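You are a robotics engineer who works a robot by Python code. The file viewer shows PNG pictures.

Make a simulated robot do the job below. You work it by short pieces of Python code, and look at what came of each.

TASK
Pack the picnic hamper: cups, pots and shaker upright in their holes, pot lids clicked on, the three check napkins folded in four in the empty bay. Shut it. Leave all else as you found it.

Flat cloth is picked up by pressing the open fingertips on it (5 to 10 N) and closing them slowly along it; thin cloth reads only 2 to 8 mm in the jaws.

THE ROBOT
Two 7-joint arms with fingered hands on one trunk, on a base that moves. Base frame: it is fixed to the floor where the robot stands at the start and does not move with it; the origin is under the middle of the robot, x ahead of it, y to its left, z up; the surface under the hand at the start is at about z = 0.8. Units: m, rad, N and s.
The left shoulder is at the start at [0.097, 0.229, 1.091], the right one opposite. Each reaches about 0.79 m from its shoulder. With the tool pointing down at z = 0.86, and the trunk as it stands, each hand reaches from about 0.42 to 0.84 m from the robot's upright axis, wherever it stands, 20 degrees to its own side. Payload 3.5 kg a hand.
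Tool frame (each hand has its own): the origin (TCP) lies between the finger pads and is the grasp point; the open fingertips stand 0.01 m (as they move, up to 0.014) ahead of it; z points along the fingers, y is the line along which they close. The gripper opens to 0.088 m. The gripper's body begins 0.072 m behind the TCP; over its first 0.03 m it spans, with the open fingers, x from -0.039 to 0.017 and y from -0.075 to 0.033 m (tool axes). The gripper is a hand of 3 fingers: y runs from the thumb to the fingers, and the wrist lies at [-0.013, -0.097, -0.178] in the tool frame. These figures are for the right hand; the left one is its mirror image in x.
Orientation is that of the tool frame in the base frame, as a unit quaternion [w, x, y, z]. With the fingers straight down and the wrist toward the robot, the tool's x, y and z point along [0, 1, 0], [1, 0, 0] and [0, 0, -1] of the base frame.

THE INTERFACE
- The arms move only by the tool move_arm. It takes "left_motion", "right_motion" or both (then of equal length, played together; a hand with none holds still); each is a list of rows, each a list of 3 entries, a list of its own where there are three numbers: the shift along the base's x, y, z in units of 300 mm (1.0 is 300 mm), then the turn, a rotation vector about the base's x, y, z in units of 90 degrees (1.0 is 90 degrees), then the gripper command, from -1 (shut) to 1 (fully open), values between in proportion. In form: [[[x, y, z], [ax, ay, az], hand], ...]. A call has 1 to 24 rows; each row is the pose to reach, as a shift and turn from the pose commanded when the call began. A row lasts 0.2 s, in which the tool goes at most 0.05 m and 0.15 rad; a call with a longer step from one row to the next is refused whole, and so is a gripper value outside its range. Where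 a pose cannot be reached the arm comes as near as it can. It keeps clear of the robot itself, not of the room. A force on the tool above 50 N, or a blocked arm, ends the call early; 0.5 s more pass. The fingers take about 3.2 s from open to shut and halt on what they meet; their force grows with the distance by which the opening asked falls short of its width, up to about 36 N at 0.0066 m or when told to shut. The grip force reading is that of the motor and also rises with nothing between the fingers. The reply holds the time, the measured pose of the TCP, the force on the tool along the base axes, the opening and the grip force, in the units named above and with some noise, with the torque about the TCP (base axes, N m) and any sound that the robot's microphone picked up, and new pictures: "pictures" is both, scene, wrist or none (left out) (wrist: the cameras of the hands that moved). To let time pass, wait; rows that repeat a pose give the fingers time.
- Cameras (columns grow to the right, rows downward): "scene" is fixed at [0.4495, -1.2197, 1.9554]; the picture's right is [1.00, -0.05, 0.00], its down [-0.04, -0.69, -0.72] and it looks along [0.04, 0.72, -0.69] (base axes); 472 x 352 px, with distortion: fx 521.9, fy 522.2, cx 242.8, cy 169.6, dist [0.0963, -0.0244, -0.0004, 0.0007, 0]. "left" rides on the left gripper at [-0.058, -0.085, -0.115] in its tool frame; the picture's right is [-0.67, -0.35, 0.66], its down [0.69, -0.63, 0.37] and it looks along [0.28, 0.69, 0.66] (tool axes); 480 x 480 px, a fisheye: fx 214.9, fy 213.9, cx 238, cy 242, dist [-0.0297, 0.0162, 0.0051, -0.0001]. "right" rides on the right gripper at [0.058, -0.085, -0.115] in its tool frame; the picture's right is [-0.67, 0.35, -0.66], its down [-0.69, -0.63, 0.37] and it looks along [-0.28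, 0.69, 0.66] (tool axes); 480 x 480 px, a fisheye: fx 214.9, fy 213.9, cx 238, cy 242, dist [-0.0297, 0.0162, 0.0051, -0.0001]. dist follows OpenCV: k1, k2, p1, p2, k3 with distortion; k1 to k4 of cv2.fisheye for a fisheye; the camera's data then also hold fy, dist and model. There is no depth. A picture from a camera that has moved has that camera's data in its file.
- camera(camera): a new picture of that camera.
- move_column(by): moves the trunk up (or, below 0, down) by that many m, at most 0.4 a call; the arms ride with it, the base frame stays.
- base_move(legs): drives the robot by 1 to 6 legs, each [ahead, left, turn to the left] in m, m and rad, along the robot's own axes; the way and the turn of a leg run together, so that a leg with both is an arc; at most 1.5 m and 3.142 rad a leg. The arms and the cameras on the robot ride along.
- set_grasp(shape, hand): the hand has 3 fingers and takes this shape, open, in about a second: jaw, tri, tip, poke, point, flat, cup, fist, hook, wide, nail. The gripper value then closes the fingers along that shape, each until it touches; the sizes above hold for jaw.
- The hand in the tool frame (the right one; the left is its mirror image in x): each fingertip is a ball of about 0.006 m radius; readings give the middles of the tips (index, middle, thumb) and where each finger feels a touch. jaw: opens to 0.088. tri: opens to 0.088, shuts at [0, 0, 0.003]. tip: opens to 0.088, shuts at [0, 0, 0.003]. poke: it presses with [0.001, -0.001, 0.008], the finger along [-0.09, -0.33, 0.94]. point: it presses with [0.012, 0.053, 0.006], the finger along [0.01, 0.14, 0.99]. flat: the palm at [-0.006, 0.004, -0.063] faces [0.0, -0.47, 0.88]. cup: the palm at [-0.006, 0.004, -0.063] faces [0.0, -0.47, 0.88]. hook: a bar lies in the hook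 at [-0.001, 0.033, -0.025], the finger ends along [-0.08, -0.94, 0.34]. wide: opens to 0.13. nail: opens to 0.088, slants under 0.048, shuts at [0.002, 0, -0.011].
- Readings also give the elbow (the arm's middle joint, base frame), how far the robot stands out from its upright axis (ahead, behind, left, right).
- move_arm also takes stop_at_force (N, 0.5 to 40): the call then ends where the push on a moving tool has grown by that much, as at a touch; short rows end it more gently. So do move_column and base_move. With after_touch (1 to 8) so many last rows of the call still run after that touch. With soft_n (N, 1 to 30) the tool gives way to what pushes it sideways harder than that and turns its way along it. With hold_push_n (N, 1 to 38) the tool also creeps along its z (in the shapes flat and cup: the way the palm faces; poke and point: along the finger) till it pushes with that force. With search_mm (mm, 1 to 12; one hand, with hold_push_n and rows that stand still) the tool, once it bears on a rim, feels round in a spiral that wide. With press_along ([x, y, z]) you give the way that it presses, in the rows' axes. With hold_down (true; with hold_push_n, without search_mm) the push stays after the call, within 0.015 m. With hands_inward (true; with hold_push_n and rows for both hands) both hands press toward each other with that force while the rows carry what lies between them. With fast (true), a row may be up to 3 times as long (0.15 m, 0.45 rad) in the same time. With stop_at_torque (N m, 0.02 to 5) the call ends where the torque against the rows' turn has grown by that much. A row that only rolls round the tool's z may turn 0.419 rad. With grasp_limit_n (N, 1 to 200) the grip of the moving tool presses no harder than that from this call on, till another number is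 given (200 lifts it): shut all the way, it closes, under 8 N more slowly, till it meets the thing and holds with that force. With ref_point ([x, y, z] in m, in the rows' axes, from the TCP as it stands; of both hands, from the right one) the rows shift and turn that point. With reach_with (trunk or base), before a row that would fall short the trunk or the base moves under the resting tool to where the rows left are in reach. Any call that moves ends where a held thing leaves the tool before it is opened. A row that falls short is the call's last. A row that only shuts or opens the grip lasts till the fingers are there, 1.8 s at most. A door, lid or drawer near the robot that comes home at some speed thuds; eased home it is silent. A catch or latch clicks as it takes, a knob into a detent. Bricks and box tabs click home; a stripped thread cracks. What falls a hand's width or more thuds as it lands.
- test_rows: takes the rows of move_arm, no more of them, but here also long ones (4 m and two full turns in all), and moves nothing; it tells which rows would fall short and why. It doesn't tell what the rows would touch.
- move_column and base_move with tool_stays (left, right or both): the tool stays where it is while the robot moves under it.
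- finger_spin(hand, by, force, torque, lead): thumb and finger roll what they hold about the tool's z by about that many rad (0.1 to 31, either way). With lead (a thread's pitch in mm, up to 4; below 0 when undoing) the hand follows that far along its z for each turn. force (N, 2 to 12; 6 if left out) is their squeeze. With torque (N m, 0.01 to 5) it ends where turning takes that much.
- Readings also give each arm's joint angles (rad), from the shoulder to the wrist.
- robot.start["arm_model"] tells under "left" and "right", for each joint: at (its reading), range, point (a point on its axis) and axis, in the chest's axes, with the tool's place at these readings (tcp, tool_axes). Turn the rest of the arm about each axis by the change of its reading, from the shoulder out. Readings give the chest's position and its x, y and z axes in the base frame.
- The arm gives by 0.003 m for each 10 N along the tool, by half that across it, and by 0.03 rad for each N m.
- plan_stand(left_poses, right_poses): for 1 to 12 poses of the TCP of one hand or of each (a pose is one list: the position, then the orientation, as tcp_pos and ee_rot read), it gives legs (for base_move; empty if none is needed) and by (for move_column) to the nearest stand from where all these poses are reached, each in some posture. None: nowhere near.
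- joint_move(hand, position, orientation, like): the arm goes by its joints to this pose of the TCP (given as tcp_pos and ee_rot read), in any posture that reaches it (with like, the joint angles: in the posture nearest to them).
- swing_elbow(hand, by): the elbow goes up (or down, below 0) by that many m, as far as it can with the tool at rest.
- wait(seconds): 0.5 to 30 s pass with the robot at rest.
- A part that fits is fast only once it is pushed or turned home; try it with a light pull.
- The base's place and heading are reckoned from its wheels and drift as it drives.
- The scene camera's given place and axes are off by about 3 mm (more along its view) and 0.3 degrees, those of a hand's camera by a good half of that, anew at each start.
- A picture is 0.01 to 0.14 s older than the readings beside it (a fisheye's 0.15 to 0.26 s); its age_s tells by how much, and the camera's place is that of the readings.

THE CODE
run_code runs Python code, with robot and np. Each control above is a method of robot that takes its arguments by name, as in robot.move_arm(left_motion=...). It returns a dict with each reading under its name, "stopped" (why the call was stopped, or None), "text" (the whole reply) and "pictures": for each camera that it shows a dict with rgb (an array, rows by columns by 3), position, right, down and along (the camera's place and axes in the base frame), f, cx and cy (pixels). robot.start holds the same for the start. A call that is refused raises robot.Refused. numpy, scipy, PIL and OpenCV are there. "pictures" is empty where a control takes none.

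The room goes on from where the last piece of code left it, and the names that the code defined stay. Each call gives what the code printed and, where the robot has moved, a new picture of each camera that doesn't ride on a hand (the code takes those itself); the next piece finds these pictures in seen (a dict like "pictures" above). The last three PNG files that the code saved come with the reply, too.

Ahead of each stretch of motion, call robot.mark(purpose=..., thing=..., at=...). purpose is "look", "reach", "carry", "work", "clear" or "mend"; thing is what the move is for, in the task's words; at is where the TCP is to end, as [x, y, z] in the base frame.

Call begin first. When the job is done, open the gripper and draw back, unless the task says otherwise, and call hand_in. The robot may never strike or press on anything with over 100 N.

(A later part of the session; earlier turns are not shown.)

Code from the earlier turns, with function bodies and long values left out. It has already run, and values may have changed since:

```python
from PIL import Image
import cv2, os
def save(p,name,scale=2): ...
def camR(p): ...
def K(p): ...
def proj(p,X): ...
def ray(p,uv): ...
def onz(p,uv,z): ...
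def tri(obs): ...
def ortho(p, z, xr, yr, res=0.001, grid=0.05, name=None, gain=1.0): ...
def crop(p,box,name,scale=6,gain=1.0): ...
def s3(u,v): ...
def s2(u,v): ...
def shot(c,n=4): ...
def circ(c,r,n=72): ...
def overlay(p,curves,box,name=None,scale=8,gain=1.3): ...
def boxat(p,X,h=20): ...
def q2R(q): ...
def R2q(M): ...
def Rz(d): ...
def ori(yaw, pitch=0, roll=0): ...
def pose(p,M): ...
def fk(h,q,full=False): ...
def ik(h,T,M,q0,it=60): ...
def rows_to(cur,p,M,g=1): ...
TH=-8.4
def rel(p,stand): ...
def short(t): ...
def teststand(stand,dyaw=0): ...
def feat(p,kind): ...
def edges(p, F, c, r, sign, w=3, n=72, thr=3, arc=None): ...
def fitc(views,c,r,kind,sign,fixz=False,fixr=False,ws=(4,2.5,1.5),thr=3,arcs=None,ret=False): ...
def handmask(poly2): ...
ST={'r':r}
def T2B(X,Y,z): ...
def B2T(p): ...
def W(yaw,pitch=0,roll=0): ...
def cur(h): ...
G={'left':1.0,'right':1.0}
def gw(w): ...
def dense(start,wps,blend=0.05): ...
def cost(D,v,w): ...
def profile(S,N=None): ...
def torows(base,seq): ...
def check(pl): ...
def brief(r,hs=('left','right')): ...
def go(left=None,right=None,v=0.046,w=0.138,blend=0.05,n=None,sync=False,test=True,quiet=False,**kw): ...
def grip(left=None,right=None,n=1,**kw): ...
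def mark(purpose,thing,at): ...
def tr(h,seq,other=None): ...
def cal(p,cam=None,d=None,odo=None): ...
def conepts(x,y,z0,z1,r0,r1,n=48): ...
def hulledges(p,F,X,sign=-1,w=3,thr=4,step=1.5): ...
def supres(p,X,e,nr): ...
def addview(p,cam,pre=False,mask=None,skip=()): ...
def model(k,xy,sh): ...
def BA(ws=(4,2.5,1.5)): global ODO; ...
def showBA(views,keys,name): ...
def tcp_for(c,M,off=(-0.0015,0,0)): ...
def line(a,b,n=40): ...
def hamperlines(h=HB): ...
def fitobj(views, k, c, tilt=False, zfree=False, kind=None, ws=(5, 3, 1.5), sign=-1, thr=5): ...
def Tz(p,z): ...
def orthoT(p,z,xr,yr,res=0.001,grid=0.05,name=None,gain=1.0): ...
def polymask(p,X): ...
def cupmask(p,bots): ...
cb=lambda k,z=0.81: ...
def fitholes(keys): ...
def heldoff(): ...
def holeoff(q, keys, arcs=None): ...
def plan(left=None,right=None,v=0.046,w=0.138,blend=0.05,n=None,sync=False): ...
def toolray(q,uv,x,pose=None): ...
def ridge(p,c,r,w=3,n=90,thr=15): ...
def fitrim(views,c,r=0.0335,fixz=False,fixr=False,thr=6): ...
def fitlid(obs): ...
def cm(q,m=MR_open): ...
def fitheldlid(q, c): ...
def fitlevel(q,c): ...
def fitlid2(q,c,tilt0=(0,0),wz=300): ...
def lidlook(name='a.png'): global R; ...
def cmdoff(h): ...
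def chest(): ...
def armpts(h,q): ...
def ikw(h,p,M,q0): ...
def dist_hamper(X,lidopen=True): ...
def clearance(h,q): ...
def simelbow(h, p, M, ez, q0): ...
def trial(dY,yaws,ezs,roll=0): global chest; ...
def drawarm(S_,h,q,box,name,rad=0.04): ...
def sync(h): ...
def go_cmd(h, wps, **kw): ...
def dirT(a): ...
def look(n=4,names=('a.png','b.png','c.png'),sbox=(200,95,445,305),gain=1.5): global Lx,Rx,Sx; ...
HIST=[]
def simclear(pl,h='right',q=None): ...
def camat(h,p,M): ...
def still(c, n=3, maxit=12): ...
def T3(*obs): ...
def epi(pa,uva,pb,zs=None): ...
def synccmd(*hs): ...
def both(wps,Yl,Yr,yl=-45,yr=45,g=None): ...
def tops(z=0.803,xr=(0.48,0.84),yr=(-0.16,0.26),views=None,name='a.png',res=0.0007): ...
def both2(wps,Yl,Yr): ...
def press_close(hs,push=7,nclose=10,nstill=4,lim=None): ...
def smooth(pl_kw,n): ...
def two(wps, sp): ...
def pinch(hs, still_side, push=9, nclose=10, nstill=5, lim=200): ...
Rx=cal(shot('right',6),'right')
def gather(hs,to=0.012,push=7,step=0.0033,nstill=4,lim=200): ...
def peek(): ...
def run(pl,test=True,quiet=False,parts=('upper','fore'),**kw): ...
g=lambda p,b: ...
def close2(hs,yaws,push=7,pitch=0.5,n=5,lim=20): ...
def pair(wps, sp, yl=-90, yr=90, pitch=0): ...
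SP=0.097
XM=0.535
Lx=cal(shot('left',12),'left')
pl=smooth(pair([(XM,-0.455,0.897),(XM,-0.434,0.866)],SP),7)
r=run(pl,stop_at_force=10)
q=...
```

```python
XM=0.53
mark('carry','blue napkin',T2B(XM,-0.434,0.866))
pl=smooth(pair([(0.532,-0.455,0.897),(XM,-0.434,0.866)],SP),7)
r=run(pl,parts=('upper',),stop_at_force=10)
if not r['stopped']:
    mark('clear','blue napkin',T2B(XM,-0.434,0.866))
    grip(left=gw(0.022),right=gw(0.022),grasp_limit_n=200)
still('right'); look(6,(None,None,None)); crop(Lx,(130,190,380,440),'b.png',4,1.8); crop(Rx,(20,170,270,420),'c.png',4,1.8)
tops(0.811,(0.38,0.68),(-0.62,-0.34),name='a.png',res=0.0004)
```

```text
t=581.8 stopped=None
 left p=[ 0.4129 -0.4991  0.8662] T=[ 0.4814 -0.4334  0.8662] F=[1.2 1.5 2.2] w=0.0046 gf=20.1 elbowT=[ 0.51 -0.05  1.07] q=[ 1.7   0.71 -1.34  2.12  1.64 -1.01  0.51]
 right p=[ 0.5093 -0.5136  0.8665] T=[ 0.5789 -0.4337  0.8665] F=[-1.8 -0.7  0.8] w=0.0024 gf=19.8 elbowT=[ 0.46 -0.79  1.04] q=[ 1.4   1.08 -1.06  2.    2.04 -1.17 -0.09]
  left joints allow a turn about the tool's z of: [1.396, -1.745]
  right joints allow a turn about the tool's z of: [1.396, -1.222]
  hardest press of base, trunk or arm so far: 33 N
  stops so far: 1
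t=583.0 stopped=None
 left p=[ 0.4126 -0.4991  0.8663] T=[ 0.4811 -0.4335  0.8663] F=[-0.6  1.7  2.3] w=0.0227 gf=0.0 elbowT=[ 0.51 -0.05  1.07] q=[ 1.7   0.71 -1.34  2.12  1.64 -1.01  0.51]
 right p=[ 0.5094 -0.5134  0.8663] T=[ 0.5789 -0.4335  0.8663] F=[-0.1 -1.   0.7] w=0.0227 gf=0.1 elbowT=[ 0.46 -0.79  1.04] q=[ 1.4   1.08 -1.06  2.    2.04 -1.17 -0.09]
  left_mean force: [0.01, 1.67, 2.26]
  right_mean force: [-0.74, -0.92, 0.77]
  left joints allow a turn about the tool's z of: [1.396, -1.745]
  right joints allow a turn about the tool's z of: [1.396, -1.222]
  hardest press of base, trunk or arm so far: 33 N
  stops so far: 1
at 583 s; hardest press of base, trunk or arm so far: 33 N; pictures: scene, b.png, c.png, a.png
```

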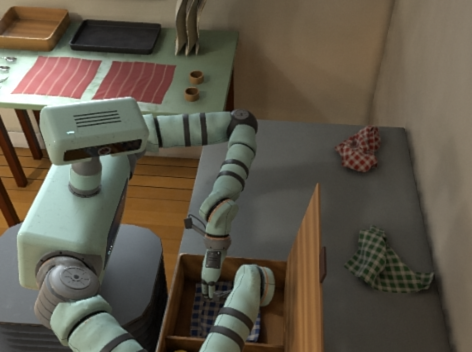

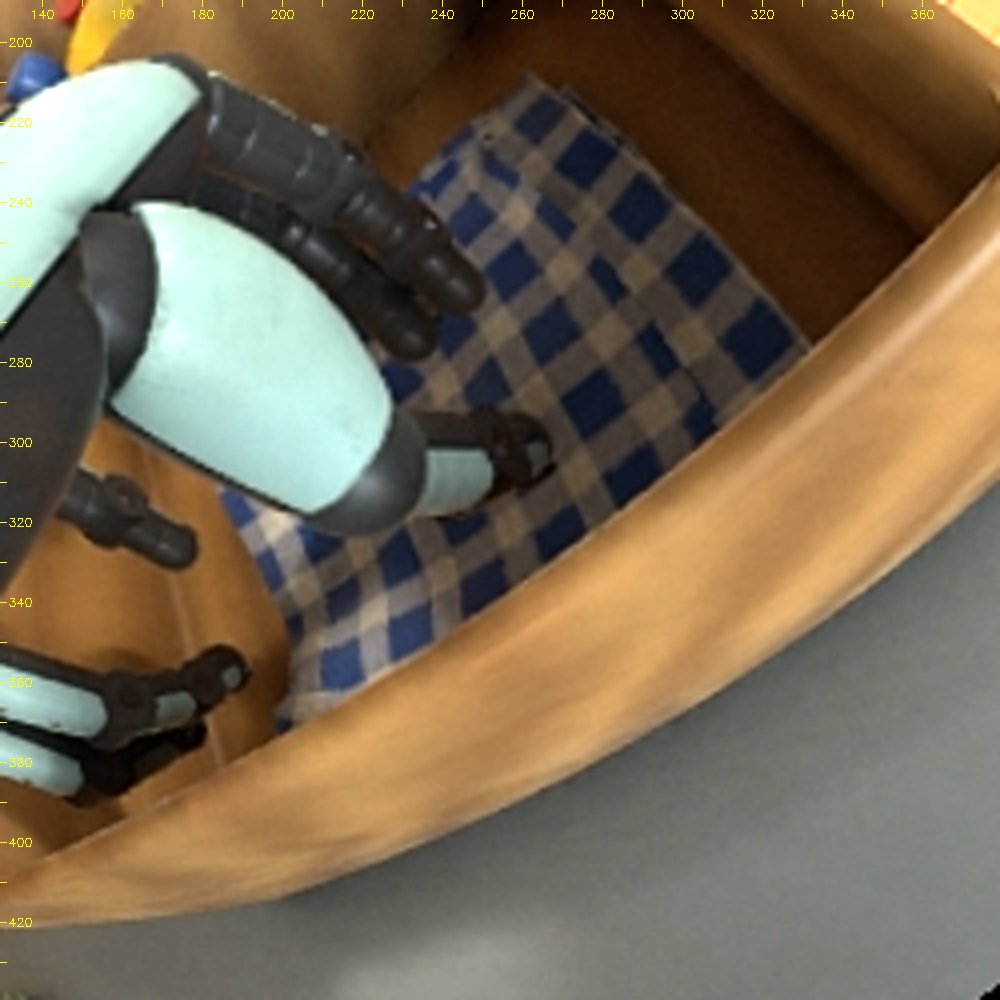

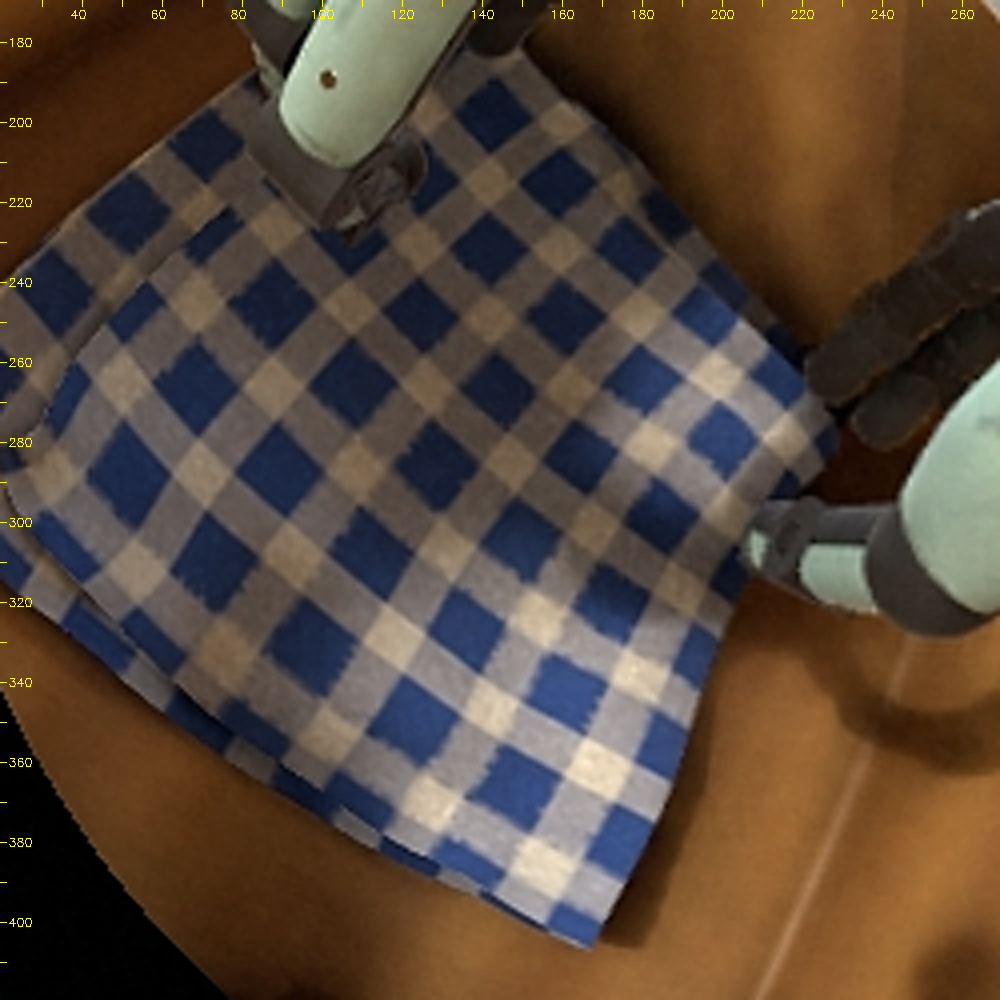

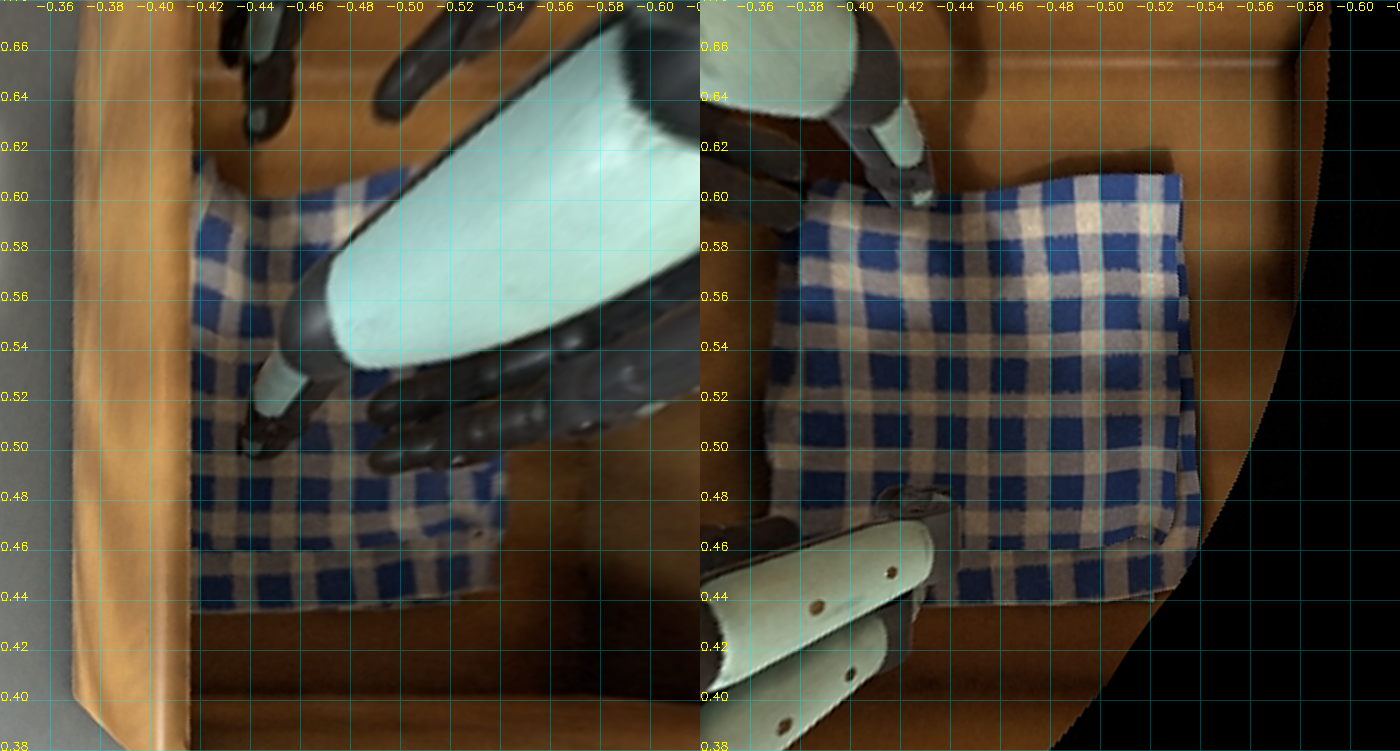

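```python
mark('clear','blue napkin',T2B(0.53,-0.36,1.02))
g35=gw(0.035)
pl=plan(left=[(T2B(0.481,-0.436,0.96),W(-90),G['left']),(T2B(0.52,-0.30,1.02),W(-65),g35),(T2B(0.66,-0.17,1.0),W(-45),g35)],
        right=[(T2B(0.577,-0.436,0.96),W(90),G['right']),(T2B(0.56,-0.47,1.02),W(70),g35),(T2B(0.55,-0.50,1.04),W(50),g35)])
print(len(pl['left']),check(pl),simclear(pl,'right'),simclear(pl,'left'))
S0=cal(shot('scene',16),'scene')
orthoT(S0,0.808,(0.76,1.10),(-0.40,-0.04),0.0004,0.02,'a.png',1.8);
```

```text
11 [] ((-0.018, 'fing'), array([ 1.83,  1.51, -1.04,  2.26,  2.17, -1.31,  0.79])) ((-0.018, 'fing'), array([ 1.78,  1.42, -1.23,  1.88,  2.11, -1.18,  0.42]))
at 583 s; hardest press of base, trunk or arm so far: 33 N; pictures: scene, a.png
```

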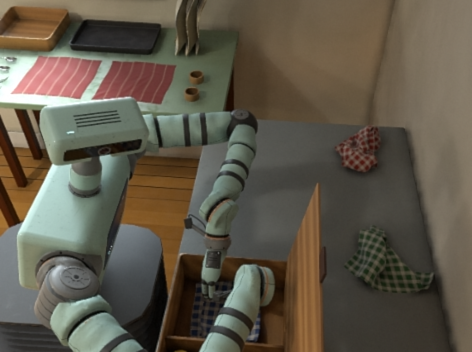

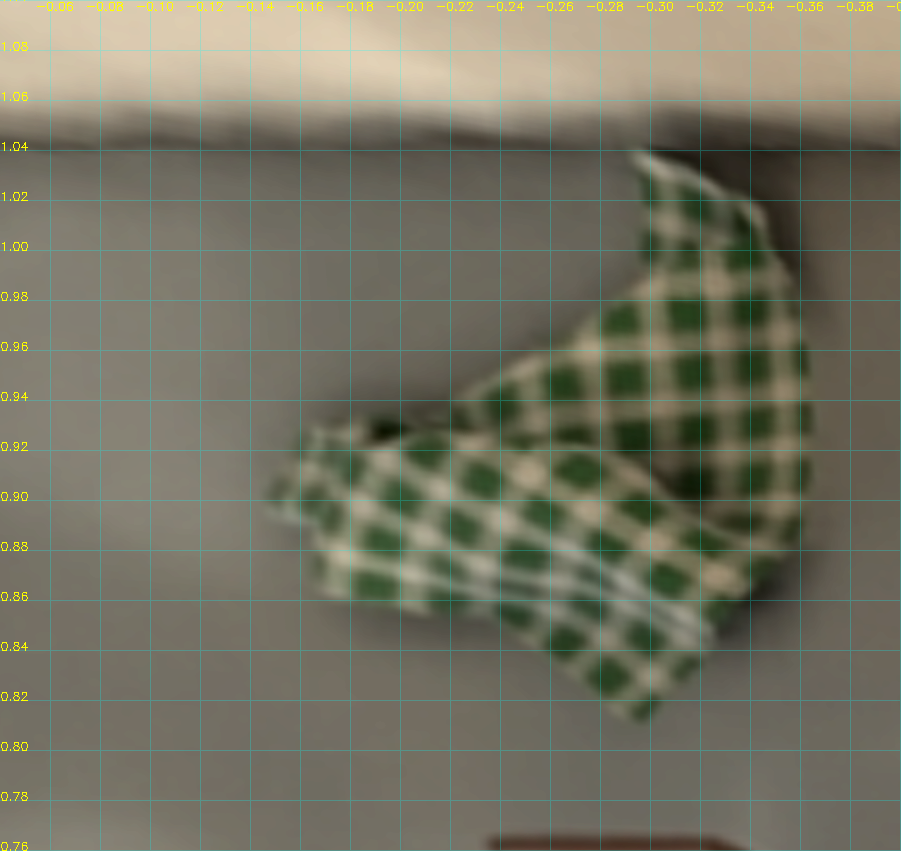

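```python
r=run(pl,parts=('upper',))
look(8,(None,'b.png','c.png'))
orthoT(Lx,0.808,(0.76,1.10),(-0.40,-0.04),0.0004,0.02,'a.png',1.8);
```

```text
t=586.1 stopped=None
 left p=[ 0.6285 -0.2645  0.9995] T=[ 0.6604 -0.1698  0.9995] F=[0.1 0.2 1.4] w=0.0347 gf=0.0 elbowT=[0.39 0.11 1.15] q=[ 1.77  1.43 -1.23  1.89  2.11 -1.18  0.42]
 right p=[ 0.4715 -0.5755  1.0395] T=[ 0.5505 -0.5004  1.0395] F=[ 0.2  0.1 -1. ] w=0.0347 gf=0.1 elbowT=[ 0.38 -0.84  1.17] q=[ 1.83  1.52 -1.04  2.27  2.17 -1.3   0.78]
  left joints allow a turn about the tool's z of: [1.047, -2.443]
  right joints allow a turn about the tool's z of: [2.094, -1.047]
  hardest press of base, trunk or arm so far: 33 N
  stops so far: 1
at 586 s; hardest press of base, trunk or arm so far: 33 N; pictures: scene, b.png, c.png, a.png
```

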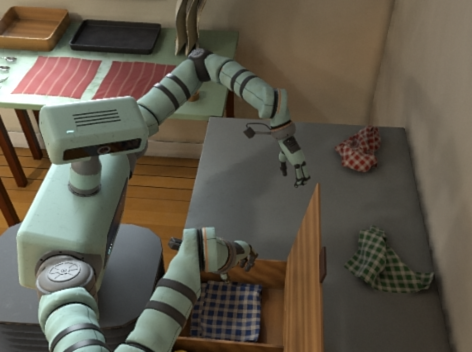

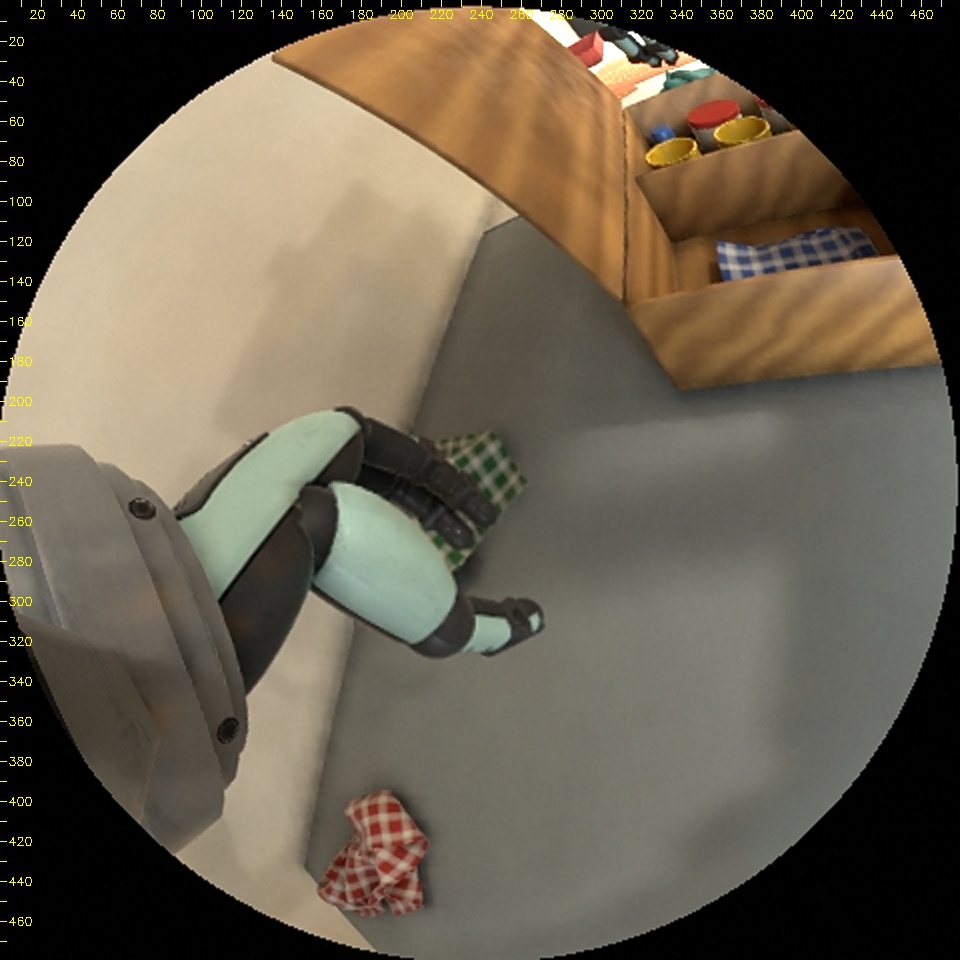

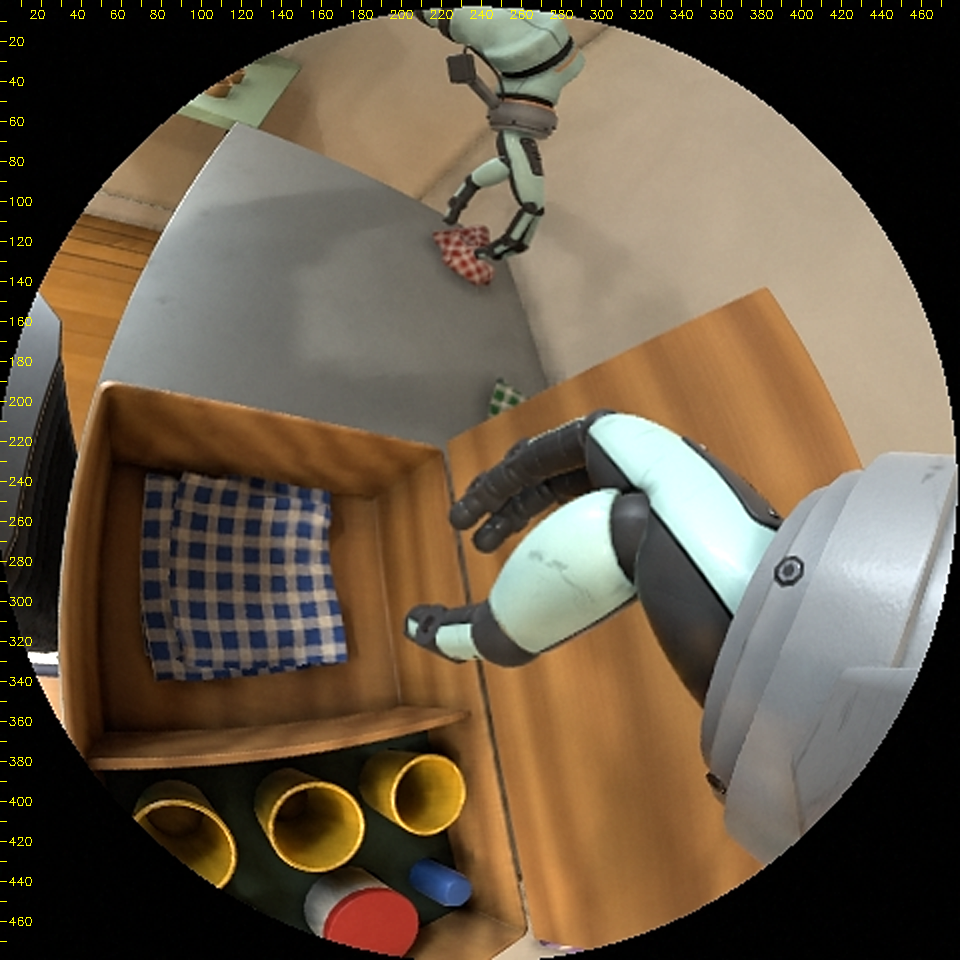

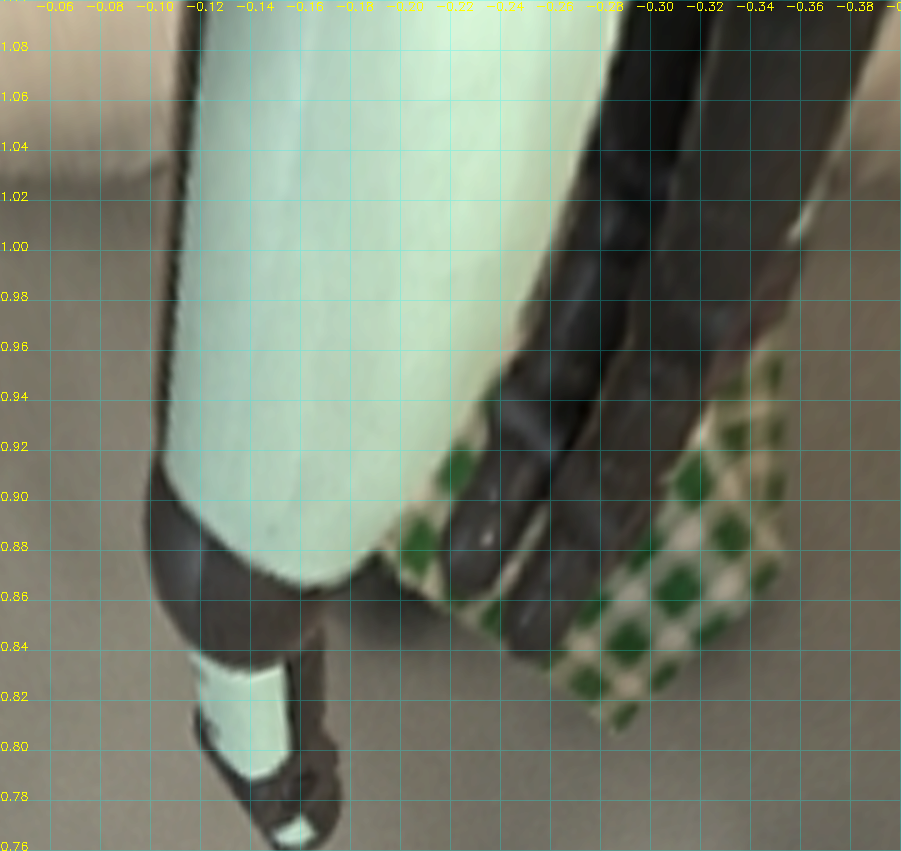

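```python
print(len(HIST))
def montage(idx,name):
    ims=[]
    for i in idx:
        S=HIST[i][0]; im=np.clip(cv2.resize(S['rgb'][70:260,190:390],None,fx=1.5,fy=1.5,interpolation=cv2.INTER_CUBIC)*1.4,0,255).astype(np.uint8)
        cv2.putText(im,'%d t=%d'%(i,HIST[i][3]['time']),(3,14),0,0.5,(255,255,0),1); ims.append(im)
    while len(ims)%6: ims.append(np.zeros_like(ims[0]))
    Image.fromarray(np.vstack([np.hstack(ims[k:k+6]) for k in range(0,len(ims),6)])).save(name)
n=len(HIST)
montage(range(0,min(n,24)),'a.png')
if n>24: montage(range(24,min(n,48)),'b.png')
if n>48: montage(range(48,min(n,72)),'c.png')
```

```text
79
at 586 s; hardest press of base, trunk or arm so far: 33 N; pictures: a.png, b.png, c.png
```

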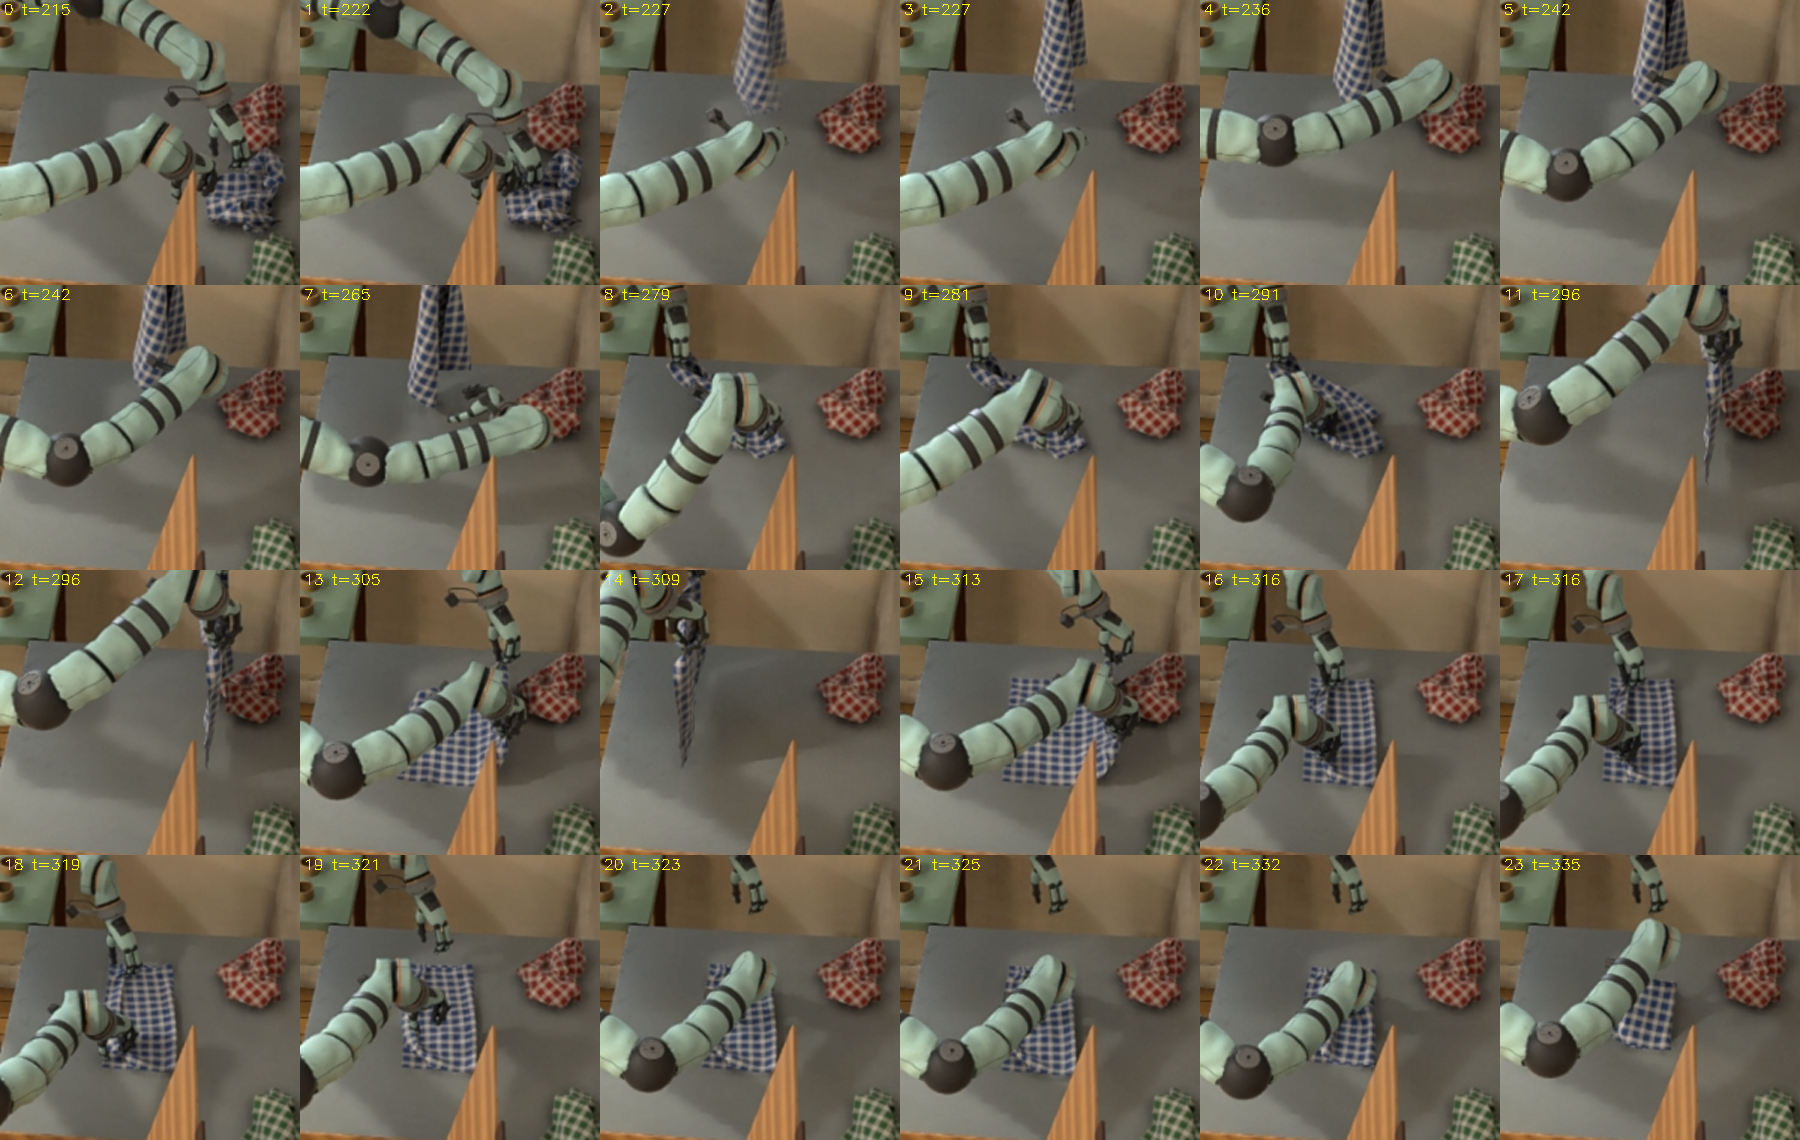

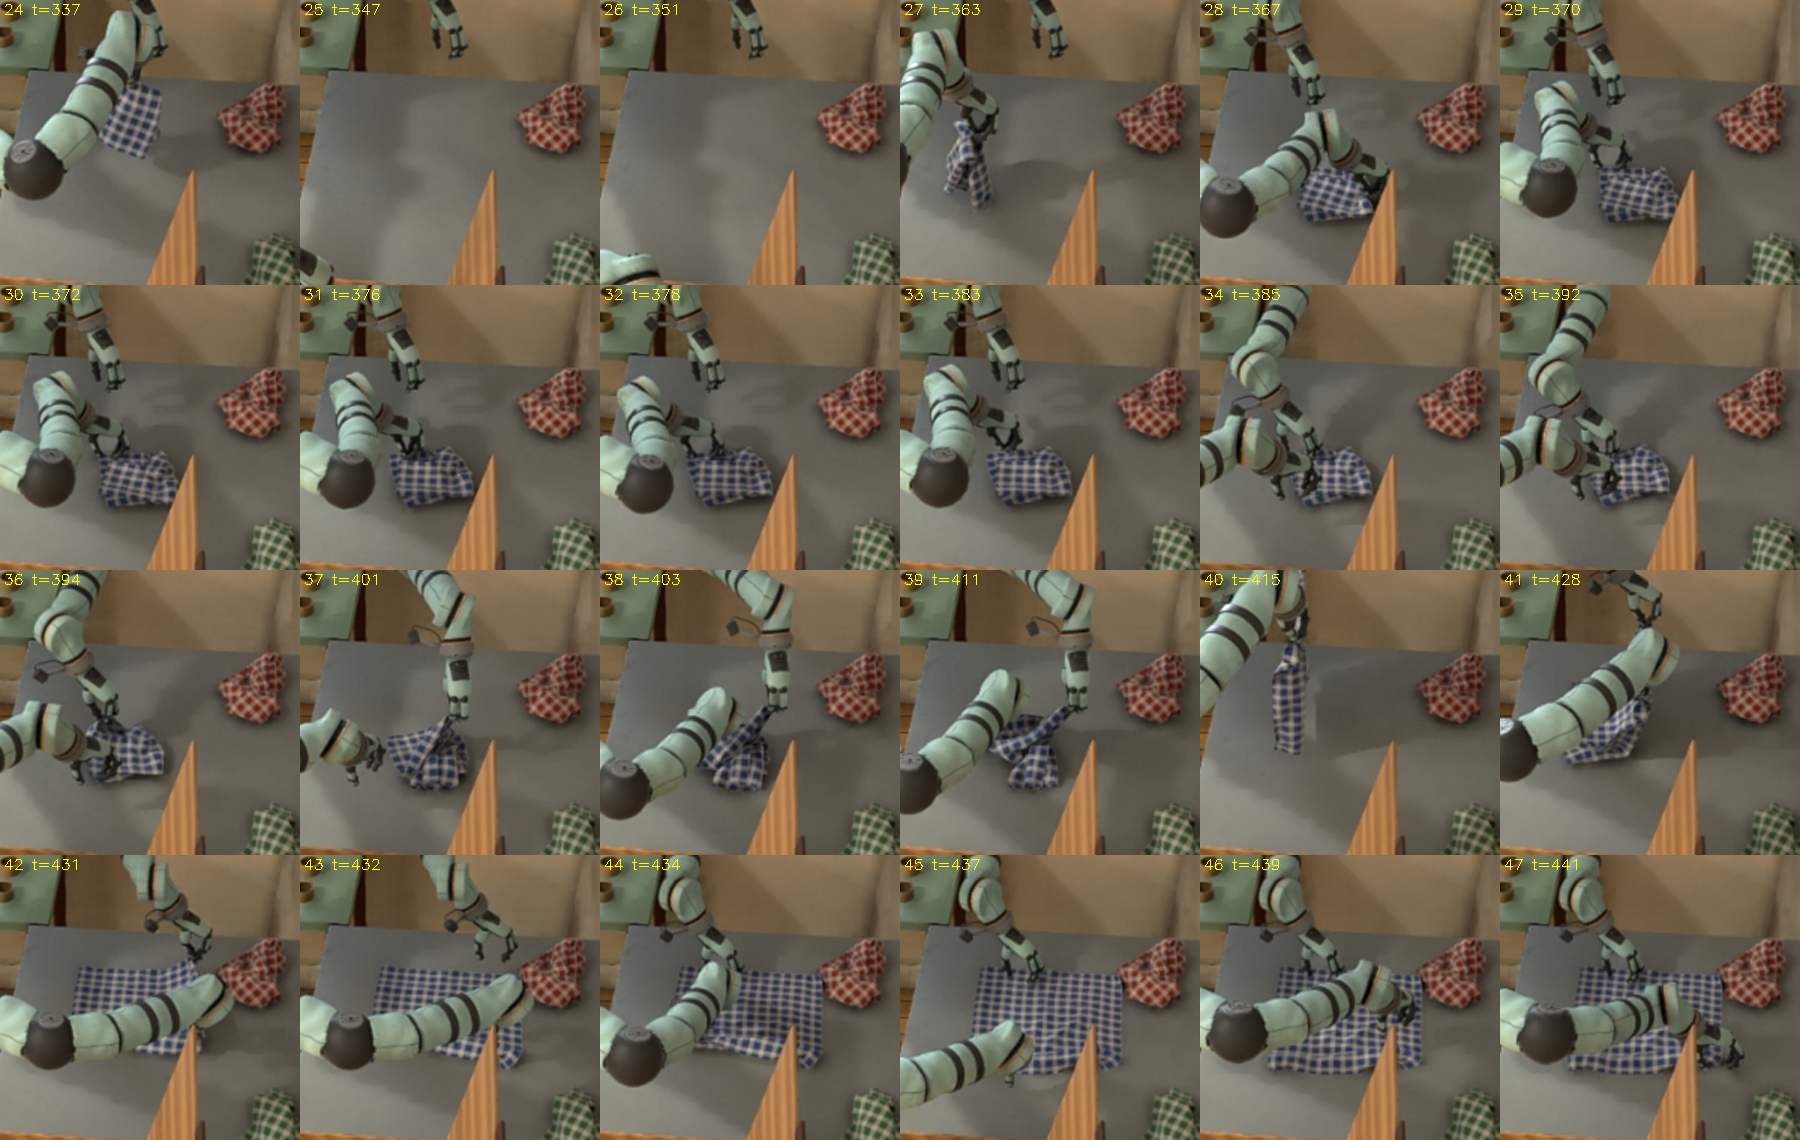

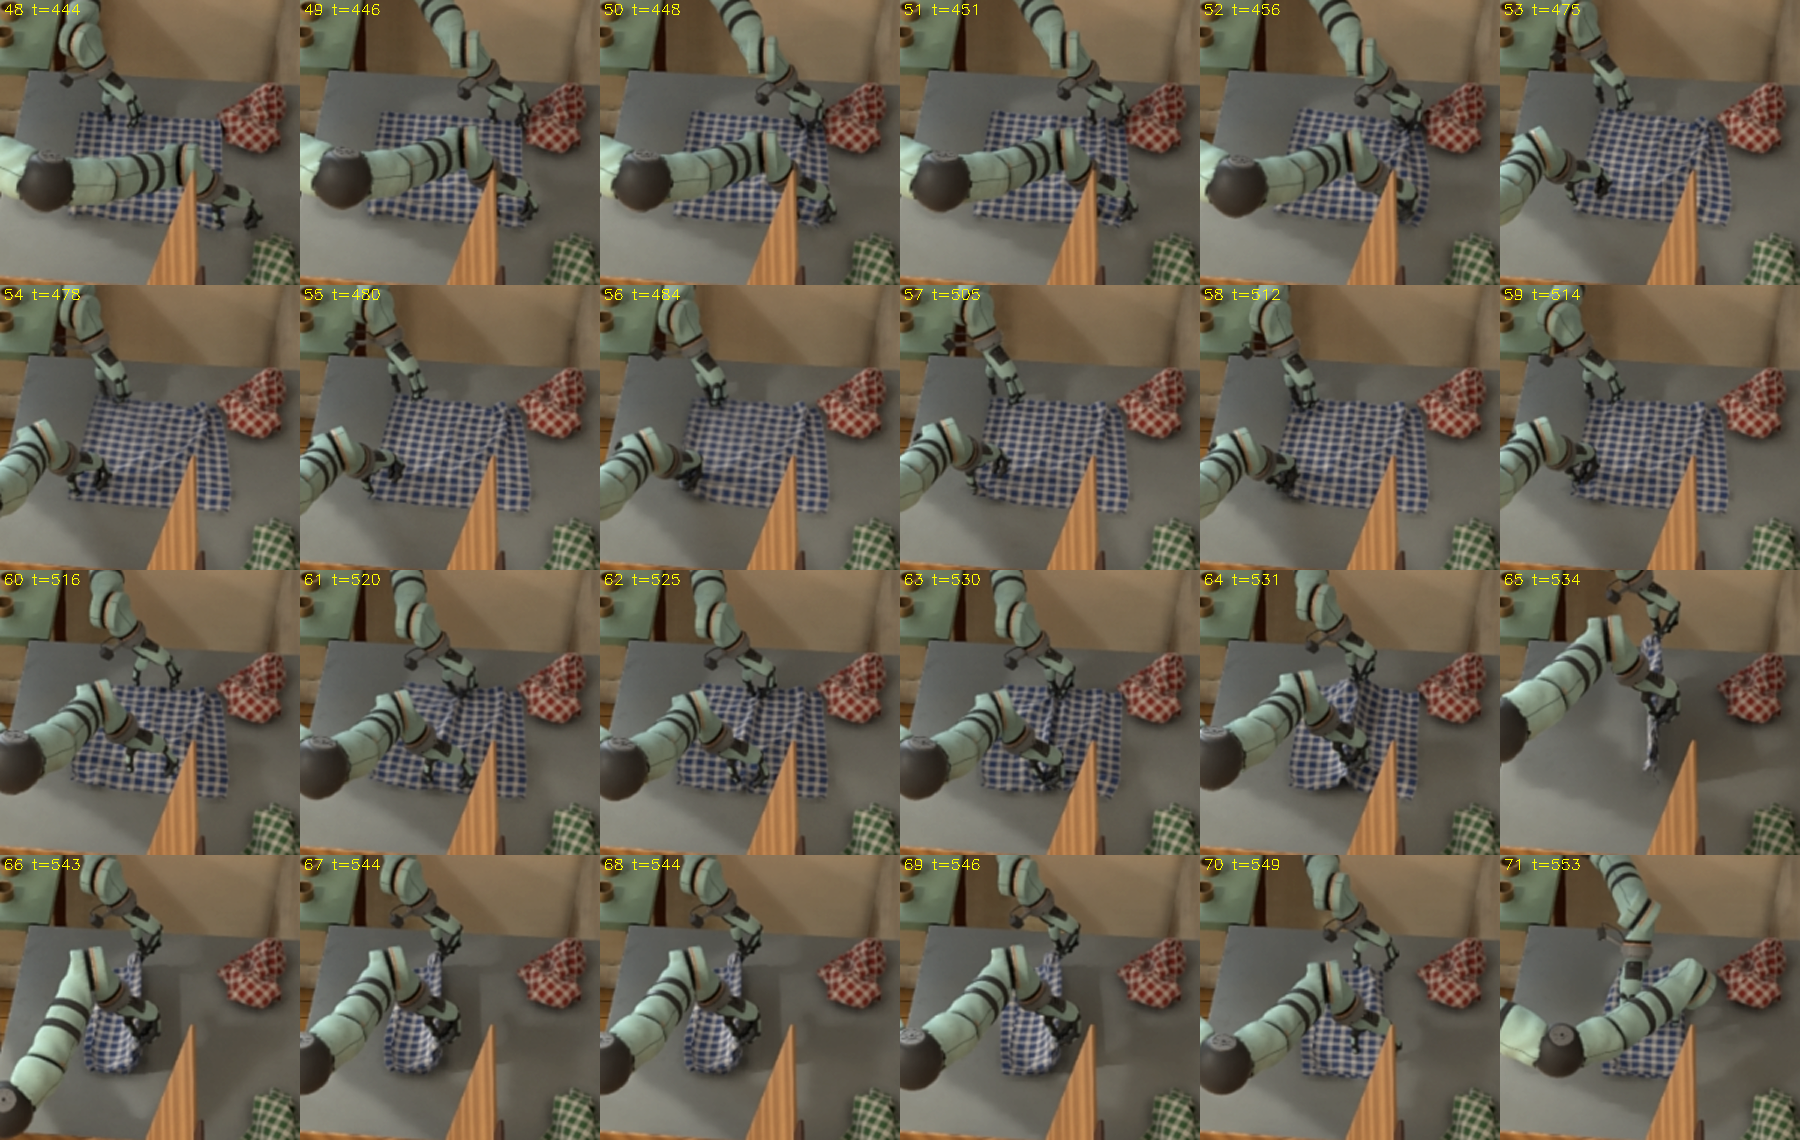

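```python
def yawof(M): return np.degrees(np.arctan2(M[1,1],M[0,1]))-TH if abs(TH)>1 else np.degrees(np.arctan2(M[1,1],M[0,1])-TH)
for i in range(0,22):
    r=HIST[i][3]
    print(i,int(r['time']),*[(B2T(np.array(r[h+'_tcp_pos'])).round(3).tolist(),round(yawof(q2R(r[h+'_ee_rot']))),round(r[h+'_width'],3)) for h in ('left','right')])
def trip(idx,name,cams=(1,2),sc=1.25):
    rows=[]
    for i in idx:
        ims=[np.clip(cv2.resize(HIST[i][c]['rgb'],None,fx=sc,fy=sc,interpolation=cv2.INTER_CUBIC)*1.4,0,255).astype(np.uint8) for c in cams]
        im=np.vstack(ims); cv2.putText(im,str(i),(3,20),0,0.7,(255,255,0),2); rows.append(im)
    Image.fromarray(np.hstack(rows)).save(name)
trip((8,9,10),'a.png'); trip((14,15,16),'b.png'); trip((18,19,20),'c.png')
```

```text
0 215 ([0.805, -0.02, 0.874], -45, 0.033) ([0.73, -0.2, 0.96], 35, 0.033)
1 222 ([0.805, -0.023, 0.809], -45, 0.004) ([0.729, -0.201, 0.96], 35, 0.033)
2 227 ([0.661, 0.14, 1.219], -45, 0.002) ([0.66, -0.13, 0.99], 35, 0.049)
3 227 ([0.661, 0.14, 1.219], -45, 0.002) ([0.66, -0.13, 0.99], 35, 0.049)
4 236 ([0.66, 0.141, 1.219], -45, 0.002) ([0.738, 0.054, 0.946], 68, 0.049)
5 242 ([0.66, 0.141, 1.219], -45, 0.002) ([0.684, 0.062, 0.936], 68, 0.0)
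6 242 ([0.66, 0.141, 1.219], -45, 0.002) ([0.684, 0.062, 0.936], 68, 0.0)
7 265 ([0.615, 0.14, 1.19], -80, 0.002) ([0.675, 0.025, 0.925], 70, 0.072)
8 279 ([0.495, 0.19, 0.899], -65, 0.002) ([0.66, -0.169, 1.02], 45, 0.035)
9 281 ([0.495, 0.19, 0.9], -65, 0.002) ([0.66, -0.169, 1.02], 45, 0.035)
10 291 ([0.495, 0.19, 0.9], -65, 0.002) ([0.602, 0.058, 0.81], 50, 0.006)
11 296 ([0.76, 0.16, 1.115], -45, 0.002) ([0.759, -0.059, 1.115], 45, 0.002)
12 296 ([0.76, 0.16, 1.115], -45, 0.002) ([0.759, -0.059, 1.115], 45, 0.002)
13 305 ([0.76, 0.155, 0.904], -45, 0.001) ([0.761, -0.067, 0.905], 45, 0.002)
14 309 ([0.535, 0.157, 1.101], 5, 0.001) ([0.534, -0.067, 1.1], 28, 0.001)
15 313 ([0.785, 0.157, 0.904], -10, 0.001) ([0.786, -0.067, 0.905], 35, 0.0)
16 316 ([0.611, 0.157, 0.827], -45, 0.001) ([0.611, -0.067, 0.826], 45, 0.0)
17 316 ([0.611, 0.157, 0.827], -45, 0.001) ([0.611, -0.067, 0.826], 45, 0.0)
18 319 ([0.596, 0.169, 0.815], -45, 0.033) ([0.596, -0.082, 0.815], 45, 0.032)
19 321 ([0.614, 0.165, 0.885], -45, 0.033) ([0.615, -0.078, 0.886], 45, 0.032)
20 323 ([0.64, 0.245, 0.93], -45, 0.033) ([0.645, 0.038, 0.818], 90, 0.043)
21 325 ([0.64, 0.246, 0.93], -45, 0.033) ([0.645, 0.038, 0.811], 90, 0.035)
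at 586 s; hardest press of base, trunk or arm so far: 33 N; pictures: a.png, b.png, c.png
```

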